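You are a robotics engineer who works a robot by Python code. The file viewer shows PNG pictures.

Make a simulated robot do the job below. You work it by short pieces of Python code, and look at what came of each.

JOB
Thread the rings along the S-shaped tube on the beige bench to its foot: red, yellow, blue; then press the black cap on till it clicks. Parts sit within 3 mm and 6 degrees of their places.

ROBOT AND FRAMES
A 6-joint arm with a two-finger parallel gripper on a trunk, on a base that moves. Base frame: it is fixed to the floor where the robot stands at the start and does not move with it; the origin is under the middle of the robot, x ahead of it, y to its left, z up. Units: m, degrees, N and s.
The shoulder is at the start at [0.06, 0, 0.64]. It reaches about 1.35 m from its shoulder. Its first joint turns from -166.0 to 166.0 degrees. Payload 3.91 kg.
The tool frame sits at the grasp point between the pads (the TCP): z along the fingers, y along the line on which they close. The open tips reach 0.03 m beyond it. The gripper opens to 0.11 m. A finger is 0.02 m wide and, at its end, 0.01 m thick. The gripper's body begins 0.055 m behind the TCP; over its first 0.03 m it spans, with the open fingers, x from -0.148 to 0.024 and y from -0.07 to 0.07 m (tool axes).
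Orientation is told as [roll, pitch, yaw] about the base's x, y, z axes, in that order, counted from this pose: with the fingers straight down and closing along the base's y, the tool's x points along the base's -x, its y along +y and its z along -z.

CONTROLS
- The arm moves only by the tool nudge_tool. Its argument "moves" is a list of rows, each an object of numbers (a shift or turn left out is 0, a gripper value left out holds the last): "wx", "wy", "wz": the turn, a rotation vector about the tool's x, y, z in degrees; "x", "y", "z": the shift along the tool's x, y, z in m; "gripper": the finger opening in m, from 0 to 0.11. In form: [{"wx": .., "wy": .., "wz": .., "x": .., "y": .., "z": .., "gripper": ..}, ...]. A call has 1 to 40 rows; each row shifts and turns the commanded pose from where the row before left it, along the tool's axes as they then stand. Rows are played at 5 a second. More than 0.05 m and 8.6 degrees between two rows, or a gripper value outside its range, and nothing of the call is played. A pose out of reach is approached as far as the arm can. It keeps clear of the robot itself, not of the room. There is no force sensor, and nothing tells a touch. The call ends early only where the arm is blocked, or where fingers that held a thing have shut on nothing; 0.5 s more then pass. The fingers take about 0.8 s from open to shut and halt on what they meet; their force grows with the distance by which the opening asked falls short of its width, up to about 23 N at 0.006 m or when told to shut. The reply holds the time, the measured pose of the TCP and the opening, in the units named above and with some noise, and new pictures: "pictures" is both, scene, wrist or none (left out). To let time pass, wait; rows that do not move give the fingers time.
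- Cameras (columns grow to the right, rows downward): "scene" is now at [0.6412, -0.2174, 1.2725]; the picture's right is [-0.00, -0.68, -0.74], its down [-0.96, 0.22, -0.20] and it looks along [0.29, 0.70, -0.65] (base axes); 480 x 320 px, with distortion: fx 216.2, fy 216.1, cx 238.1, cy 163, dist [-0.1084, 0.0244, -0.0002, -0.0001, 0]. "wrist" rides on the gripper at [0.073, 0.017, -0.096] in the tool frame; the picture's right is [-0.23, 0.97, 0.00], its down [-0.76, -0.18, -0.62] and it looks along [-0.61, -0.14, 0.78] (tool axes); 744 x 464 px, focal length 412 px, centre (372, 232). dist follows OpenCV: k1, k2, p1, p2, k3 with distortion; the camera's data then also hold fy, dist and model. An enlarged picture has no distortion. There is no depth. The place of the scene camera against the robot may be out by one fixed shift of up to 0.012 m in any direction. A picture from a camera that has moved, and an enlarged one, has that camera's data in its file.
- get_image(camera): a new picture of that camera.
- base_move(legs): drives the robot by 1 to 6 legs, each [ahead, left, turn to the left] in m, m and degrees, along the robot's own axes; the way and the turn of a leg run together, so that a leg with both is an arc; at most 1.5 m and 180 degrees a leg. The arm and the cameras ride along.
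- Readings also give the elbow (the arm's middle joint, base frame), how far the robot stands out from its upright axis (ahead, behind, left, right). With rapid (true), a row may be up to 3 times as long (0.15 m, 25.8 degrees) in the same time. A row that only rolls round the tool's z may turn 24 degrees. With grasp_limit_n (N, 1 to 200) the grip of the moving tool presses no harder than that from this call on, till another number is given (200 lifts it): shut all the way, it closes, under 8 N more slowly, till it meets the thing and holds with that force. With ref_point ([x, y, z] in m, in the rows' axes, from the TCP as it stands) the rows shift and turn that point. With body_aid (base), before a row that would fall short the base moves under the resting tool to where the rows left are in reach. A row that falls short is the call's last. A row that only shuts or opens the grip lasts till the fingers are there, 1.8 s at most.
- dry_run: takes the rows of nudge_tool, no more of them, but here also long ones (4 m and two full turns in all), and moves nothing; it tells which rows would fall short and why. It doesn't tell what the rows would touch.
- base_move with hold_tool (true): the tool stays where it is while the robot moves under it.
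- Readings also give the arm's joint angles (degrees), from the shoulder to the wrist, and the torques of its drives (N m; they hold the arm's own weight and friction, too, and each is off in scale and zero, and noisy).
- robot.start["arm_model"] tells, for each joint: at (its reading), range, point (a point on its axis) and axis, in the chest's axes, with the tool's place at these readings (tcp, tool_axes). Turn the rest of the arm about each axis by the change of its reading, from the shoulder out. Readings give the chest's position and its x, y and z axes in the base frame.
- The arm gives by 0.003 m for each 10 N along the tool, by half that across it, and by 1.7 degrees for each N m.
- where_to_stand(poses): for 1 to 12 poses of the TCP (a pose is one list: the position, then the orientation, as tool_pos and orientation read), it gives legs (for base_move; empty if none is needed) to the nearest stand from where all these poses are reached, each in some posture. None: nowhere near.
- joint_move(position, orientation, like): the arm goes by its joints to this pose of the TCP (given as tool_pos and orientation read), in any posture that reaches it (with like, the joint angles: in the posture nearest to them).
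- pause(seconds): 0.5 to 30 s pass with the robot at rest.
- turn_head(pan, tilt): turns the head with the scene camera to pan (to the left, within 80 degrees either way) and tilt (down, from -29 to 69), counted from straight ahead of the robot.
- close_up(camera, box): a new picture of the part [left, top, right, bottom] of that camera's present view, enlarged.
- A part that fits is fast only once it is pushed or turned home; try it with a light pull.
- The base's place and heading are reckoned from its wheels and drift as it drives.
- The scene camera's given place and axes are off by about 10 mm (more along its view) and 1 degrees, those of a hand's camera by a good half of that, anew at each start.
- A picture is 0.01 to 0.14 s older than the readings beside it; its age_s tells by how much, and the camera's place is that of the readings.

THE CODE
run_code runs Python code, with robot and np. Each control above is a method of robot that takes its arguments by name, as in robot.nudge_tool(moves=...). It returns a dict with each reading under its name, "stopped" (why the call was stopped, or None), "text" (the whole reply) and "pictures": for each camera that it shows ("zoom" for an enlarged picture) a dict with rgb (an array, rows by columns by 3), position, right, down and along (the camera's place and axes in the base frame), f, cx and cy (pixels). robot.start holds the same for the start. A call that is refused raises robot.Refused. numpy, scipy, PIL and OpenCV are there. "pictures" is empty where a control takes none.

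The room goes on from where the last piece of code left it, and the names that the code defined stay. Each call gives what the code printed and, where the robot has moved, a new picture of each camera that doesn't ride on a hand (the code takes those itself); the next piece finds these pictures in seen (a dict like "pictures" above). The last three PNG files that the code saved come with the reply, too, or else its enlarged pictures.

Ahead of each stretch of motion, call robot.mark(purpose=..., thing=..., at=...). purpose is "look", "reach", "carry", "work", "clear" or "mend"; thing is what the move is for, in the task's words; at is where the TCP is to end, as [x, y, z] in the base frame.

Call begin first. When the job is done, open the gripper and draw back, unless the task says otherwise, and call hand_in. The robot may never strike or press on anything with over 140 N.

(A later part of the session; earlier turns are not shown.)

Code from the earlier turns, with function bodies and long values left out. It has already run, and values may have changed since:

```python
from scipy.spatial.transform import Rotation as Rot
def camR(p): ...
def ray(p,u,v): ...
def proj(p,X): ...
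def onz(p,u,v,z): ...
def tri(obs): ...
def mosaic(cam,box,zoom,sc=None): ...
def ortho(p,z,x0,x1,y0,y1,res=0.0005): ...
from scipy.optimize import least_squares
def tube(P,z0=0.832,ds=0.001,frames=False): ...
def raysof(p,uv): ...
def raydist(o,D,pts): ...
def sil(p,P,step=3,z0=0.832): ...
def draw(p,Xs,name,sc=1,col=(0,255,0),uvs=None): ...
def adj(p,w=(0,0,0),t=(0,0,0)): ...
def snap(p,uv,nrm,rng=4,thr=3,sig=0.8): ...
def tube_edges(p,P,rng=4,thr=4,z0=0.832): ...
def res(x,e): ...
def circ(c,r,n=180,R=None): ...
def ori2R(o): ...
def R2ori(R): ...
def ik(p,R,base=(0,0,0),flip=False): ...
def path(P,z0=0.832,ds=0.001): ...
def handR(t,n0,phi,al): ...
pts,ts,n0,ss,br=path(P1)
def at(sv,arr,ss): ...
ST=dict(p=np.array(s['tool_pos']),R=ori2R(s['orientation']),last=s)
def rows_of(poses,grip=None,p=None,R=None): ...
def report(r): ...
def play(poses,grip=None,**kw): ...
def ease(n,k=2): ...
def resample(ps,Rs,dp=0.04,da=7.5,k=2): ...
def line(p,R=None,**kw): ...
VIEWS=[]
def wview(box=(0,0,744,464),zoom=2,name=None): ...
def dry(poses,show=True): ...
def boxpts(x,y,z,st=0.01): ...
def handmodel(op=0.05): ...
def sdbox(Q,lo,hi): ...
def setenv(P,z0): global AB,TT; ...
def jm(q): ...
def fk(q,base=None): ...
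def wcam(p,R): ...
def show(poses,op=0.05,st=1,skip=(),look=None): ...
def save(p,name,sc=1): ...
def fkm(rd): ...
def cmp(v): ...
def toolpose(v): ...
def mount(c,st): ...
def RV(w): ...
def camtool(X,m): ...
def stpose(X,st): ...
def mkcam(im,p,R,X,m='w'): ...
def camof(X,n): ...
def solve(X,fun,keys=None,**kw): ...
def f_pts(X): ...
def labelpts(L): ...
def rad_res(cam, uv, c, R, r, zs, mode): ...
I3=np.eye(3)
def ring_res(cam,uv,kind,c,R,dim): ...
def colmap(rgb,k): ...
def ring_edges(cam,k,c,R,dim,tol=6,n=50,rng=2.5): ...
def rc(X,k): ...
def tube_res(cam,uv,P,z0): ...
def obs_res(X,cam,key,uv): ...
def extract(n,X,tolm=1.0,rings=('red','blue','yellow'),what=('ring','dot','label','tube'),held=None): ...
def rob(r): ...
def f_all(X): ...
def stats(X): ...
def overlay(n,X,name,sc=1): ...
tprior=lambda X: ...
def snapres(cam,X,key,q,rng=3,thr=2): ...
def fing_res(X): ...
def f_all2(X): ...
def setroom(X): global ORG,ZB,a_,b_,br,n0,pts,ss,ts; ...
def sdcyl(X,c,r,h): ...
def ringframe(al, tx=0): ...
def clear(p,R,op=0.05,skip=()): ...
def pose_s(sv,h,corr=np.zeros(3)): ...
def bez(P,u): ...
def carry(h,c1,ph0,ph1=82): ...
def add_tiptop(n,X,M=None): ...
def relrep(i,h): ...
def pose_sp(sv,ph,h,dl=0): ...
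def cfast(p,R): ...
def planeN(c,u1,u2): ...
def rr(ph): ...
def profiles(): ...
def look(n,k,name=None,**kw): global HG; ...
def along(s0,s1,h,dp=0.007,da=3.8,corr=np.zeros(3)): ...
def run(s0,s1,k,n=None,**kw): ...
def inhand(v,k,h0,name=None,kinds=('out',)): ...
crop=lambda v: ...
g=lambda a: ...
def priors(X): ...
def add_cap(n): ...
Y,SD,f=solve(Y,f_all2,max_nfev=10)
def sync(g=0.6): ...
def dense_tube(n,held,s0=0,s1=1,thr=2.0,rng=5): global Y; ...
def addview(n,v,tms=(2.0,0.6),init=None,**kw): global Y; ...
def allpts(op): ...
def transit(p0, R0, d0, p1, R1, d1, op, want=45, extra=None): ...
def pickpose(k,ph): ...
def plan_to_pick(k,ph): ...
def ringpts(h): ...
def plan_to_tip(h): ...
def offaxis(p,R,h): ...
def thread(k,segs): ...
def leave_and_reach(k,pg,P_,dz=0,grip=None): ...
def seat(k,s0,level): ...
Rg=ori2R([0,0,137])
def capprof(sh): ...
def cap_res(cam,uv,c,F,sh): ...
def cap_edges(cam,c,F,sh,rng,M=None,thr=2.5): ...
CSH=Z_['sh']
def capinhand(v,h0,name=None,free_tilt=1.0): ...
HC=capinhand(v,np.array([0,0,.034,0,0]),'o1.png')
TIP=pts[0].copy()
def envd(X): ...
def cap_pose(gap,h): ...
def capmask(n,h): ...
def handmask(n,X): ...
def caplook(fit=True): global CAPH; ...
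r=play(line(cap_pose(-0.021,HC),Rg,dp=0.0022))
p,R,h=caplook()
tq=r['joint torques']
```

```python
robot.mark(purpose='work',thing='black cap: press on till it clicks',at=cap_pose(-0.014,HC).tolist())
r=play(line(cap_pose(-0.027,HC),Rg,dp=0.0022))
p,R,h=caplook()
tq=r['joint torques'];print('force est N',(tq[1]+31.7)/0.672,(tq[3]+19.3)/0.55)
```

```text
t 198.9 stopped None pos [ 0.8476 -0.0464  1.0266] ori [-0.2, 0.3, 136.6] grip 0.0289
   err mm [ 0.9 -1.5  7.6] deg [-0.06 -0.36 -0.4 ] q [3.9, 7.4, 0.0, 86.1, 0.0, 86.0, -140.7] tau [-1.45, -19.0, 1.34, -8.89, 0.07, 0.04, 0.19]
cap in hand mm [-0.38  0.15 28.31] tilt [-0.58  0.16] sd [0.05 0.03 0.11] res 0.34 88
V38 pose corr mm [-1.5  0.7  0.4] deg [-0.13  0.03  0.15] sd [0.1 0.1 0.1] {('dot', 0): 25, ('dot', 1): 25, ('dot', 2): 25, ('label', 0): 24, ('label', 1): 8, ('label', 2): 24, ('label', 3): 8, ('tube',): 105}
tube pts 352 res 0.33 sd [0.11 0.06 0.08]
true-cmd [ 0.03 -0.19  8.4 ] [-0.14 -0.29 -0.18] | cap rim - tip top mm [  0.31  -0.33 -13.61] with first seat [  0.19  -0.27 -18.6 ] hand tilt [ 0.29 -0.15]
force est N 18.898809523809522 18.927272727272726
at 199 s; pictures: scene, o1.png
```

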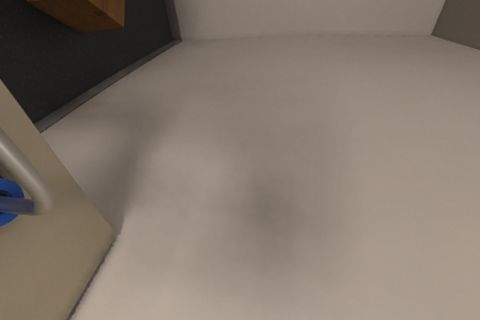

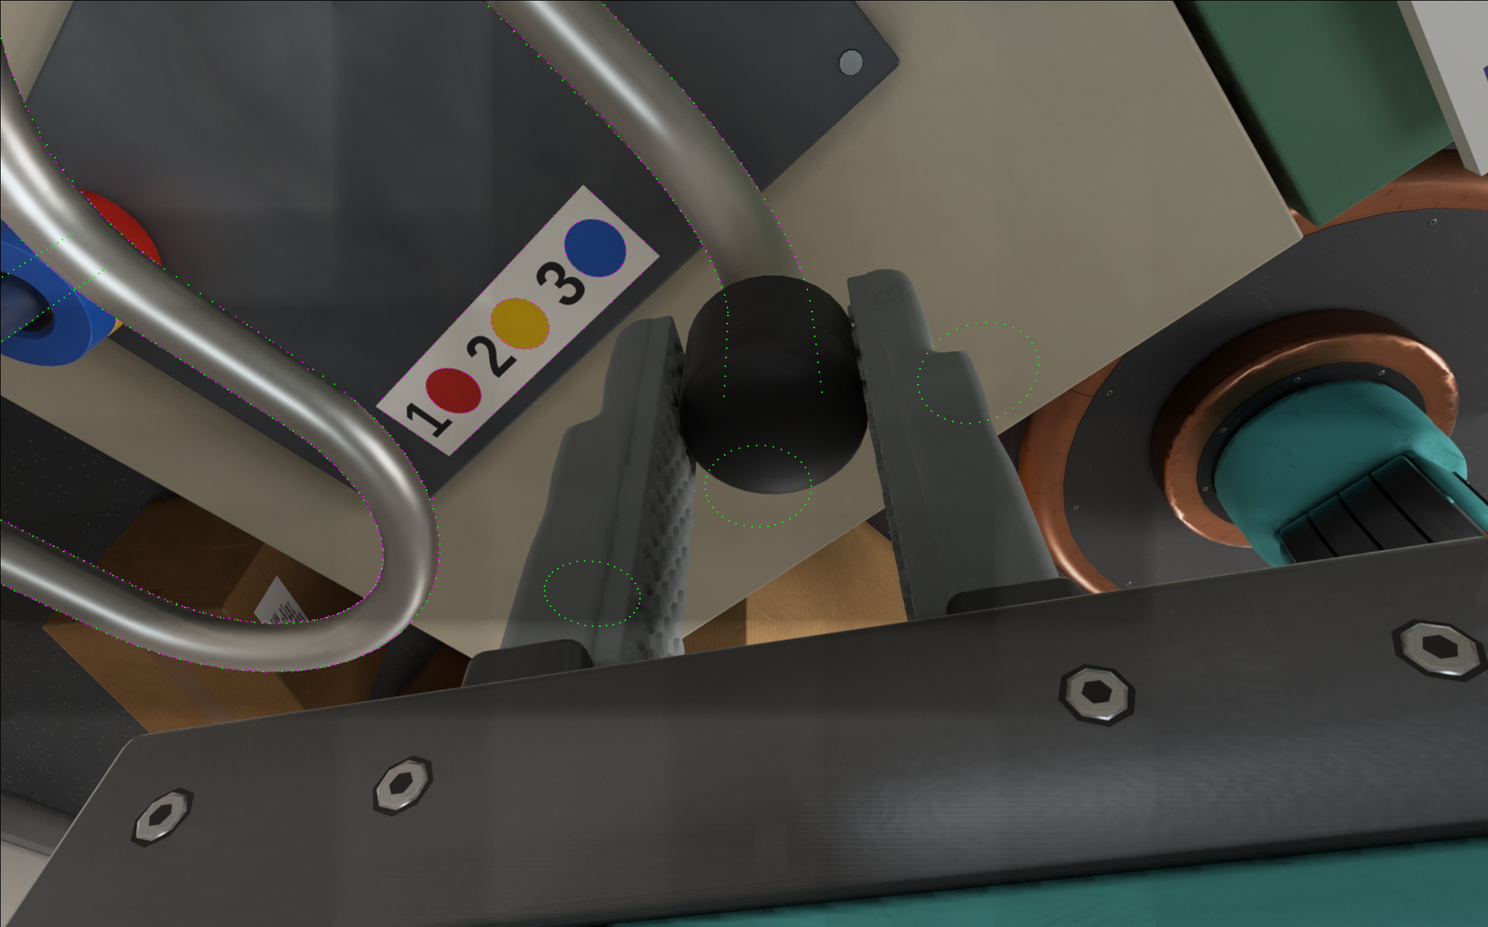

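```python
HC=h.copy();HC[3:]=0
tgt=ST['p']+[0,0,0.0084+0.0026]
robot.mark(purpose='work',thing='black cap: light pull to check that it holds',at=tgt.tolist())
r=play(line(tgt,Rg,dp=0.0022))
p,R,h=caplook()
tq=r['joint torques'];print('force est N',(tq[1]+31.7)/0.672,(tq[3]+19.3)/0.55)
```

```text
t 200.4 stopped None pos [ 0.8477 -0.0464  1.0265] ori [-0.1, -0.1, 136.7] grip 0.0284
   err mm [ 1.  -1.5 -3.5] deg [ 0.14  0.   -0.3 ] q [4.0, 7.4, 0.0, 86.1, 0.0, 86.3, -140.8] tau [1.26, -33.57, 1.44, -22.83, -0.44, -0.55, 0.19]
cap in hand mm [-0.33  0.11 28.09] tilt [ 0.06 -0.41] sd [0.04 0.03 0.11] res 0.27 86
V39 pose corr mm [-1.4  0.8  1.1] deg [-0.22 -0.06  0.15] sd [0.1 0.1 0.1] {('dot', 0): 25, ('dot', 1): 25, ('dot', 2): 25, ('label', 0): 24, ('label', 1): 8, ('label', 2): 24, ('label', 3): 8, ('tube',): 102}
tube pts 352 res 0.34 sd [0.11 0.06 0.08]
true-cmd [ 0.06 -0.19 -2.62] [-0.12 -0.11 -0.11] | cap rim - tip top mm [  0.33  -0.32 -13.41] with first seat [  0.26  -0.32 -13.63] hand tilt [ 0.11 -0.12]
force est N -2.7827380952380967 -6.4181818181818135
at 200 s; pictures: scene, o1.png
```

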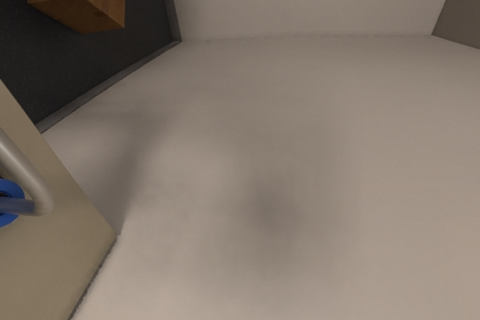

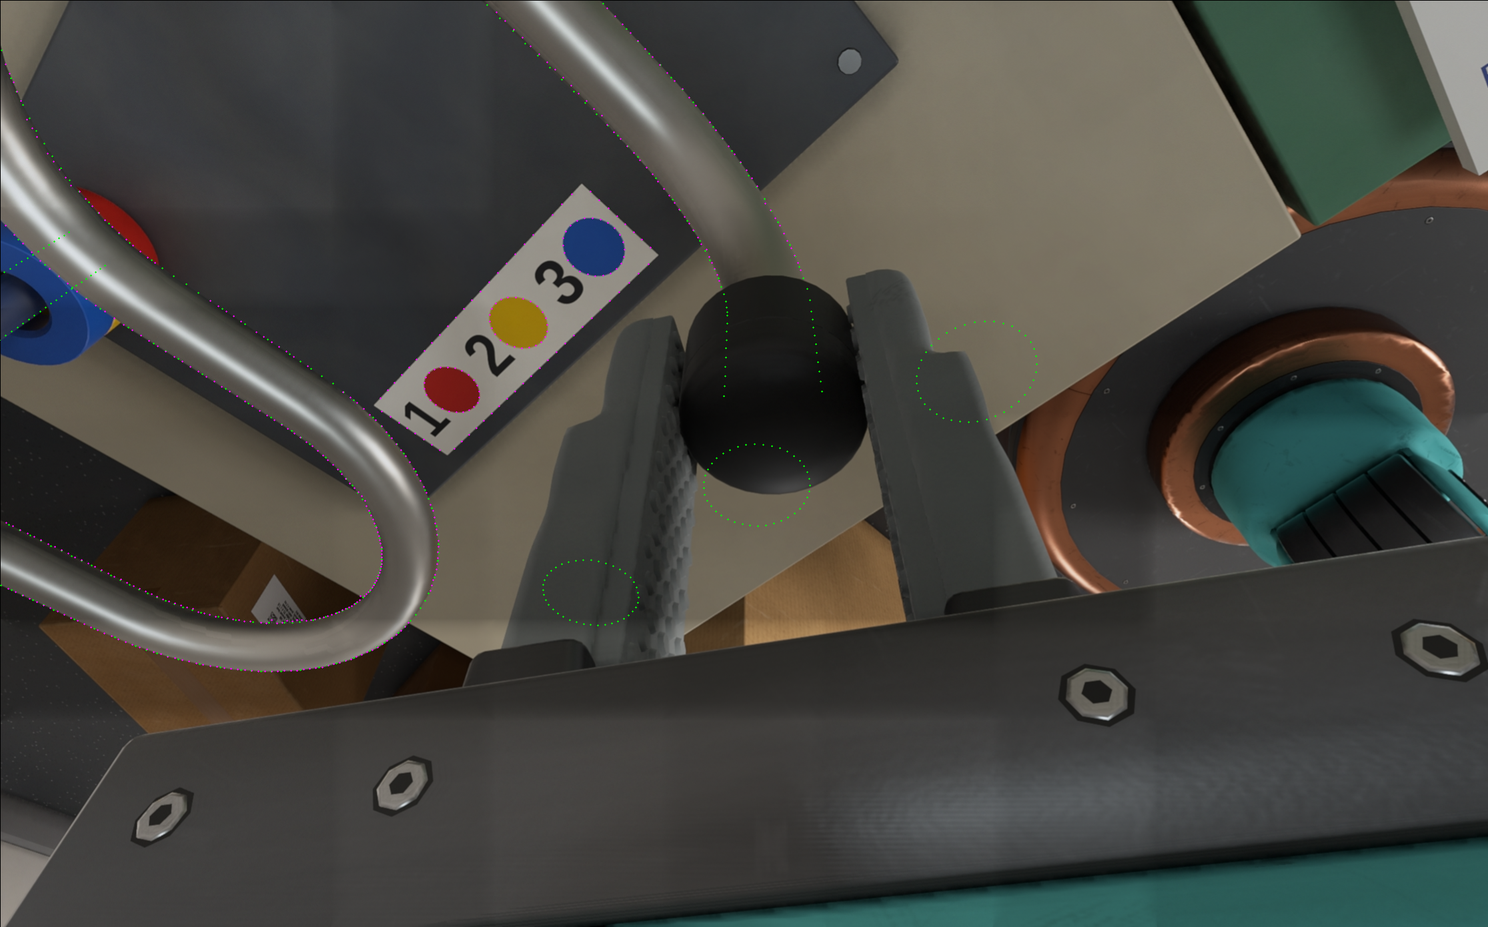

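```python
for k in range(2):
    r=robot.pause(seconds=0.6);report(r);tq=r['joint torques'];print('force est N',(tq[1]+31.7)/0.672,(tq[3]+19.3)/0.55)
p,R,h=caplook()
```

```text
t 201.0 stopped None pos [ 0.8477 -0.0464  1.0265] ori [-0.1, -0.1, 136.7] grip 0.0284
   err mm [ 1.  -1.5 -3.5] deg [ 0.14  0.   -0.3 ] q [4.0, 7.4, 0.0, 86.1, 0.1, 86.3, -140.8] tau [0.96, -34.26, 1.8, -23.37, -0.56, -0.54, 0.22]
force est N -3.8095238095238075 -7.4
t 201.6 stopped None pos [ 0.8477 -0.0464  1.0265] ori [0.0, -0.2, 136.7] grip 0.0284
   err mm [ 1.  -1.5 -3.5] deg [ 0.14  0.15 -0.3 ] q [4.0, 7.4, 0.0, 86.1, 0.1, 86.4, -140.8] tau [1.09, -35.06, 1.4, -23.09, -0.76, -0.78, 0.25]
force est N -5.000000000000004 -6.890909090909089
cap in hand mm [-0.31  0.1  28.08] tilt [ 0.09 -0.39] sd [0.04 0.03 0.11] res 0.23 86
V40 pose corr mm [-1.3  0.8  1.1] deg [-0.19 -0.07  0.15] sd [0.1 0.1 0.1] {('dot', 0): 25, ('dot', 1): 25, ('dot', 2): 25, ('label', 0): 24, ('label', 1): 8, ('label', 2): 24, ('label', 3): 8, ('tube',): 103}
tube pts 350 res 0.31 sd [0.11 0.06 0.08]
true-cmd [ 0.14 -0.23 -2.62] [-0.06 -0.   -0.11] | cap rim - tip top mm [  0.38  -0.35 -13.39] with first seat [  0.29  -0.33 -13.63] hand tilt [ 0.   -0.06]
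at 202 s; pictures: scene, o1.png
```

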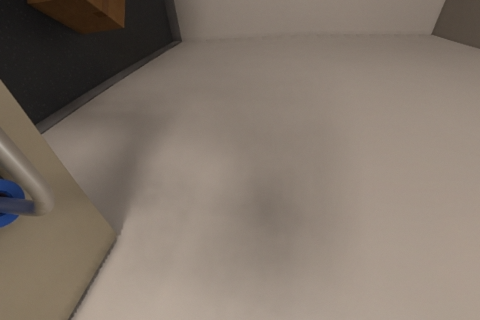

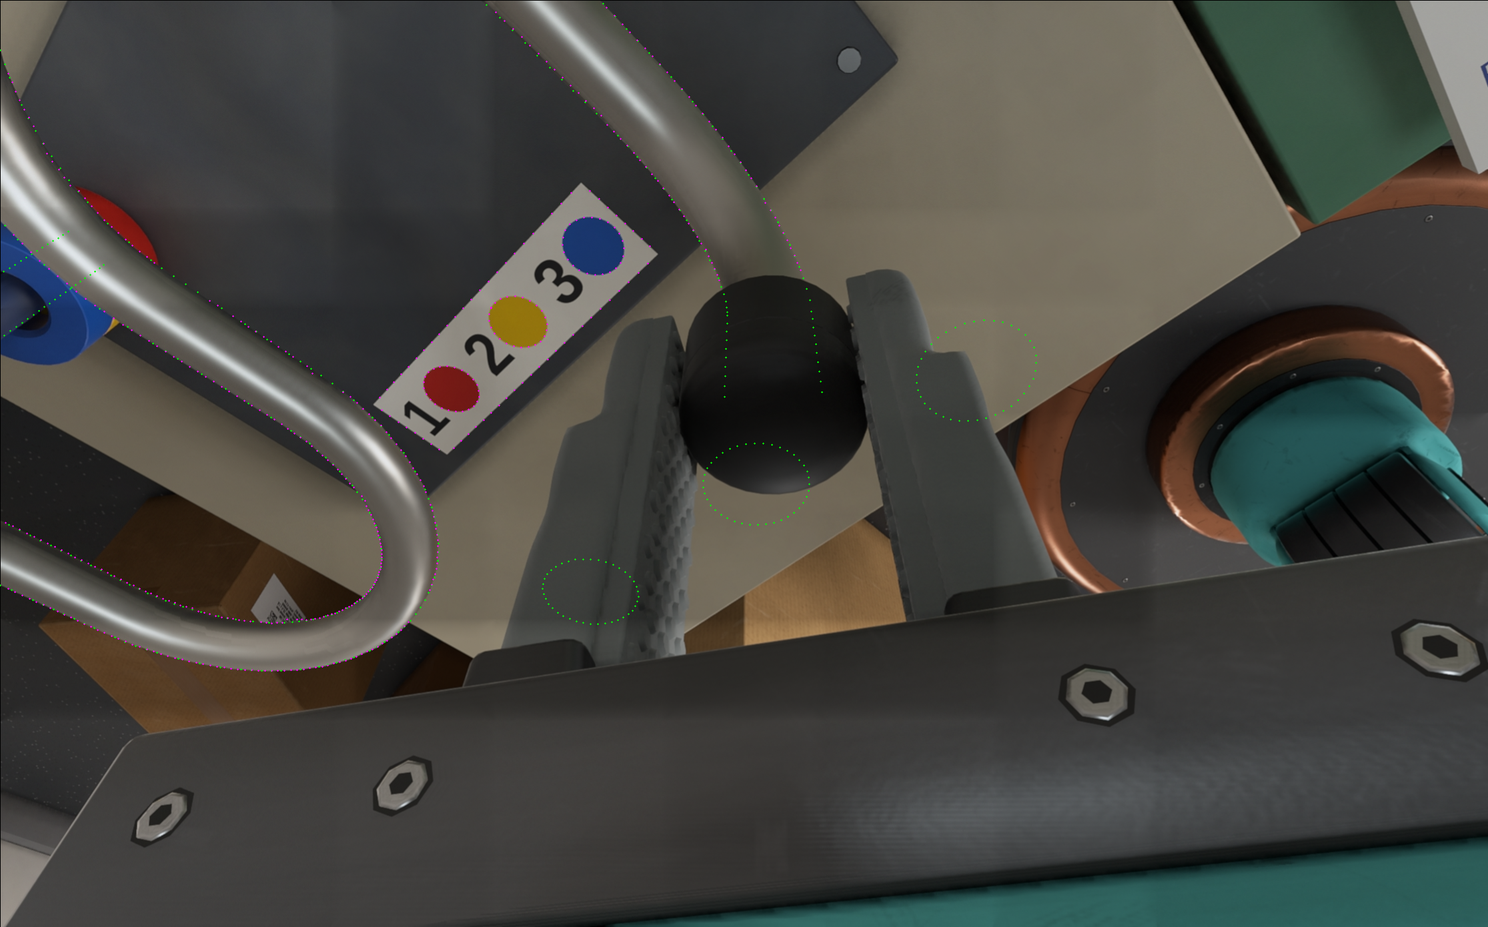

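```python
tgt=ST['p']+[0,0,0.13]
robot.mark(purpose='clear',thing='black cap',at=tgt.tolist())
P_=[(ST['p'],Rg)]+line(tgt,Rg,dp=0.03)
r=play(P_,[0.05]+[0.11]*(len(P_)-1))
CAPH=None;v=wview(zoom=3);n='V%d'%(len(VIEWS)-1);i=addview(n,v,tms=(3,1.5,0.6),rings=());dense_tube(n,None,0.05,0.68,thr=2.5);save(v,'final.png')
cam=camof(Y,n);c=TIP-[0,0,.0137];c0=c.copy()
for rng in(8,3):
    E=cap_edges(cam,c,I3,CSH,rng);c=least_squares(lambda c:np.r_[rob(cap_res(cam,E,c,I3,CSH)/.7),(c-c0)/[.0005,.0005,.005]],c,x_scale=.001).x
print('cap rim - tip top mm',((c-TIP)*1e3).round(1))
for lv,k in enumerate(('red','yellow','blue')):
    c0=pts[-1]+[0,0,.008+.016*lv];cams=[camof(Y,m) for m in(n,'V34','V37')+(('V31',) if lv<2 else ())]
    EE=[ring_edges(cm,k,c0,I3,Y['rdim'],5,60).get('out') for cm in cams]
    x=least_squares(lambda x:np.concatenate([rob(ring_res(cm,E,'out',c0+x[:3],RV([x[3],x[4],0]),Y['rdim'])/.7) for cm,E in zip(cams,EE) if E is not None]+[x/[.005,.005,.005,.05,.05]]),np.zeros(5),x_scale=.001).x
    print(k,'off its place mm',(x[:3]*1e3).round(1),'tilt',np.degrees(np.hypot(*x[3:])).round(1),[0 if E is None else len(E) for E in EE])
```

```text
t 204.0 stopped None pos [ 0.8477 -0.0487  1.1596] ori [0.0, -0.1, 136.7] grip 0.1096
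   err mm [ 1.  -3.8 -0.4] deg [ 0.07  0.07 -0.3 ] q [4.1, 9.5, 0.0, 69.4, 0.1, 101.0, -140.9] tau [-1.19, -32.3, 1.84, -18.95, -0.11, -0.1, 0.34]
V41 pose corr mm [-1.1  2.1 -0.4] deg [-0.08  0.01  0.03] sd [0.3 0.2 0.1] {('dot', 0): 17, ('dot', 1): 25, ('dot', 2): 25, ('label', 0): 22, ('label', 1): 5, ('label', 2): 20, ('label', 3): 8, ('tube',): 104}
tube pts 309 res 0.23 sd [0.2  0.14 0.12]
cap rim - tip top mm [  0.   -0.2 -13. ]
red off its place mm [ 0.3  0.2 -0.5] tilt 0.4 [70, 57, 67, 59]
yellow off its place mm [-0.7 -0.1 -0.7] tilt 1.2 [60, 68, 11, 57]
blue off its place mm [-0.7  0.1 -0.2] tilt 0.4 [65, 60, 74]
at 204 s; pictures: scene, final.png
```

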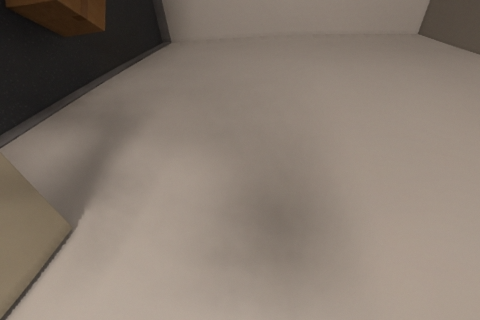

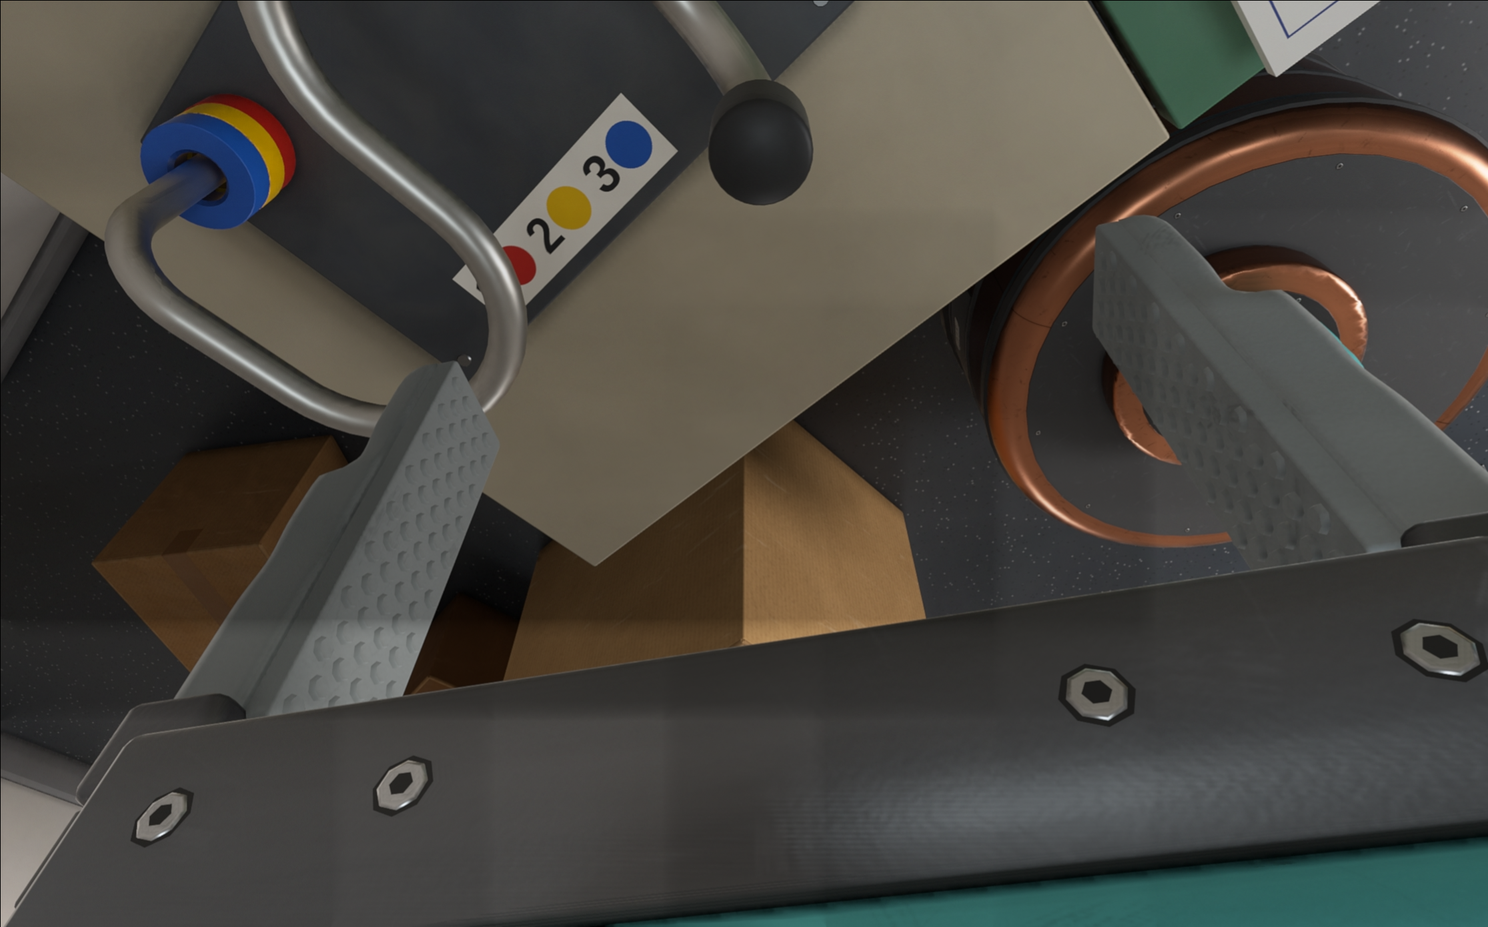

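Request:
hand_in()

```text
Handed in.
```

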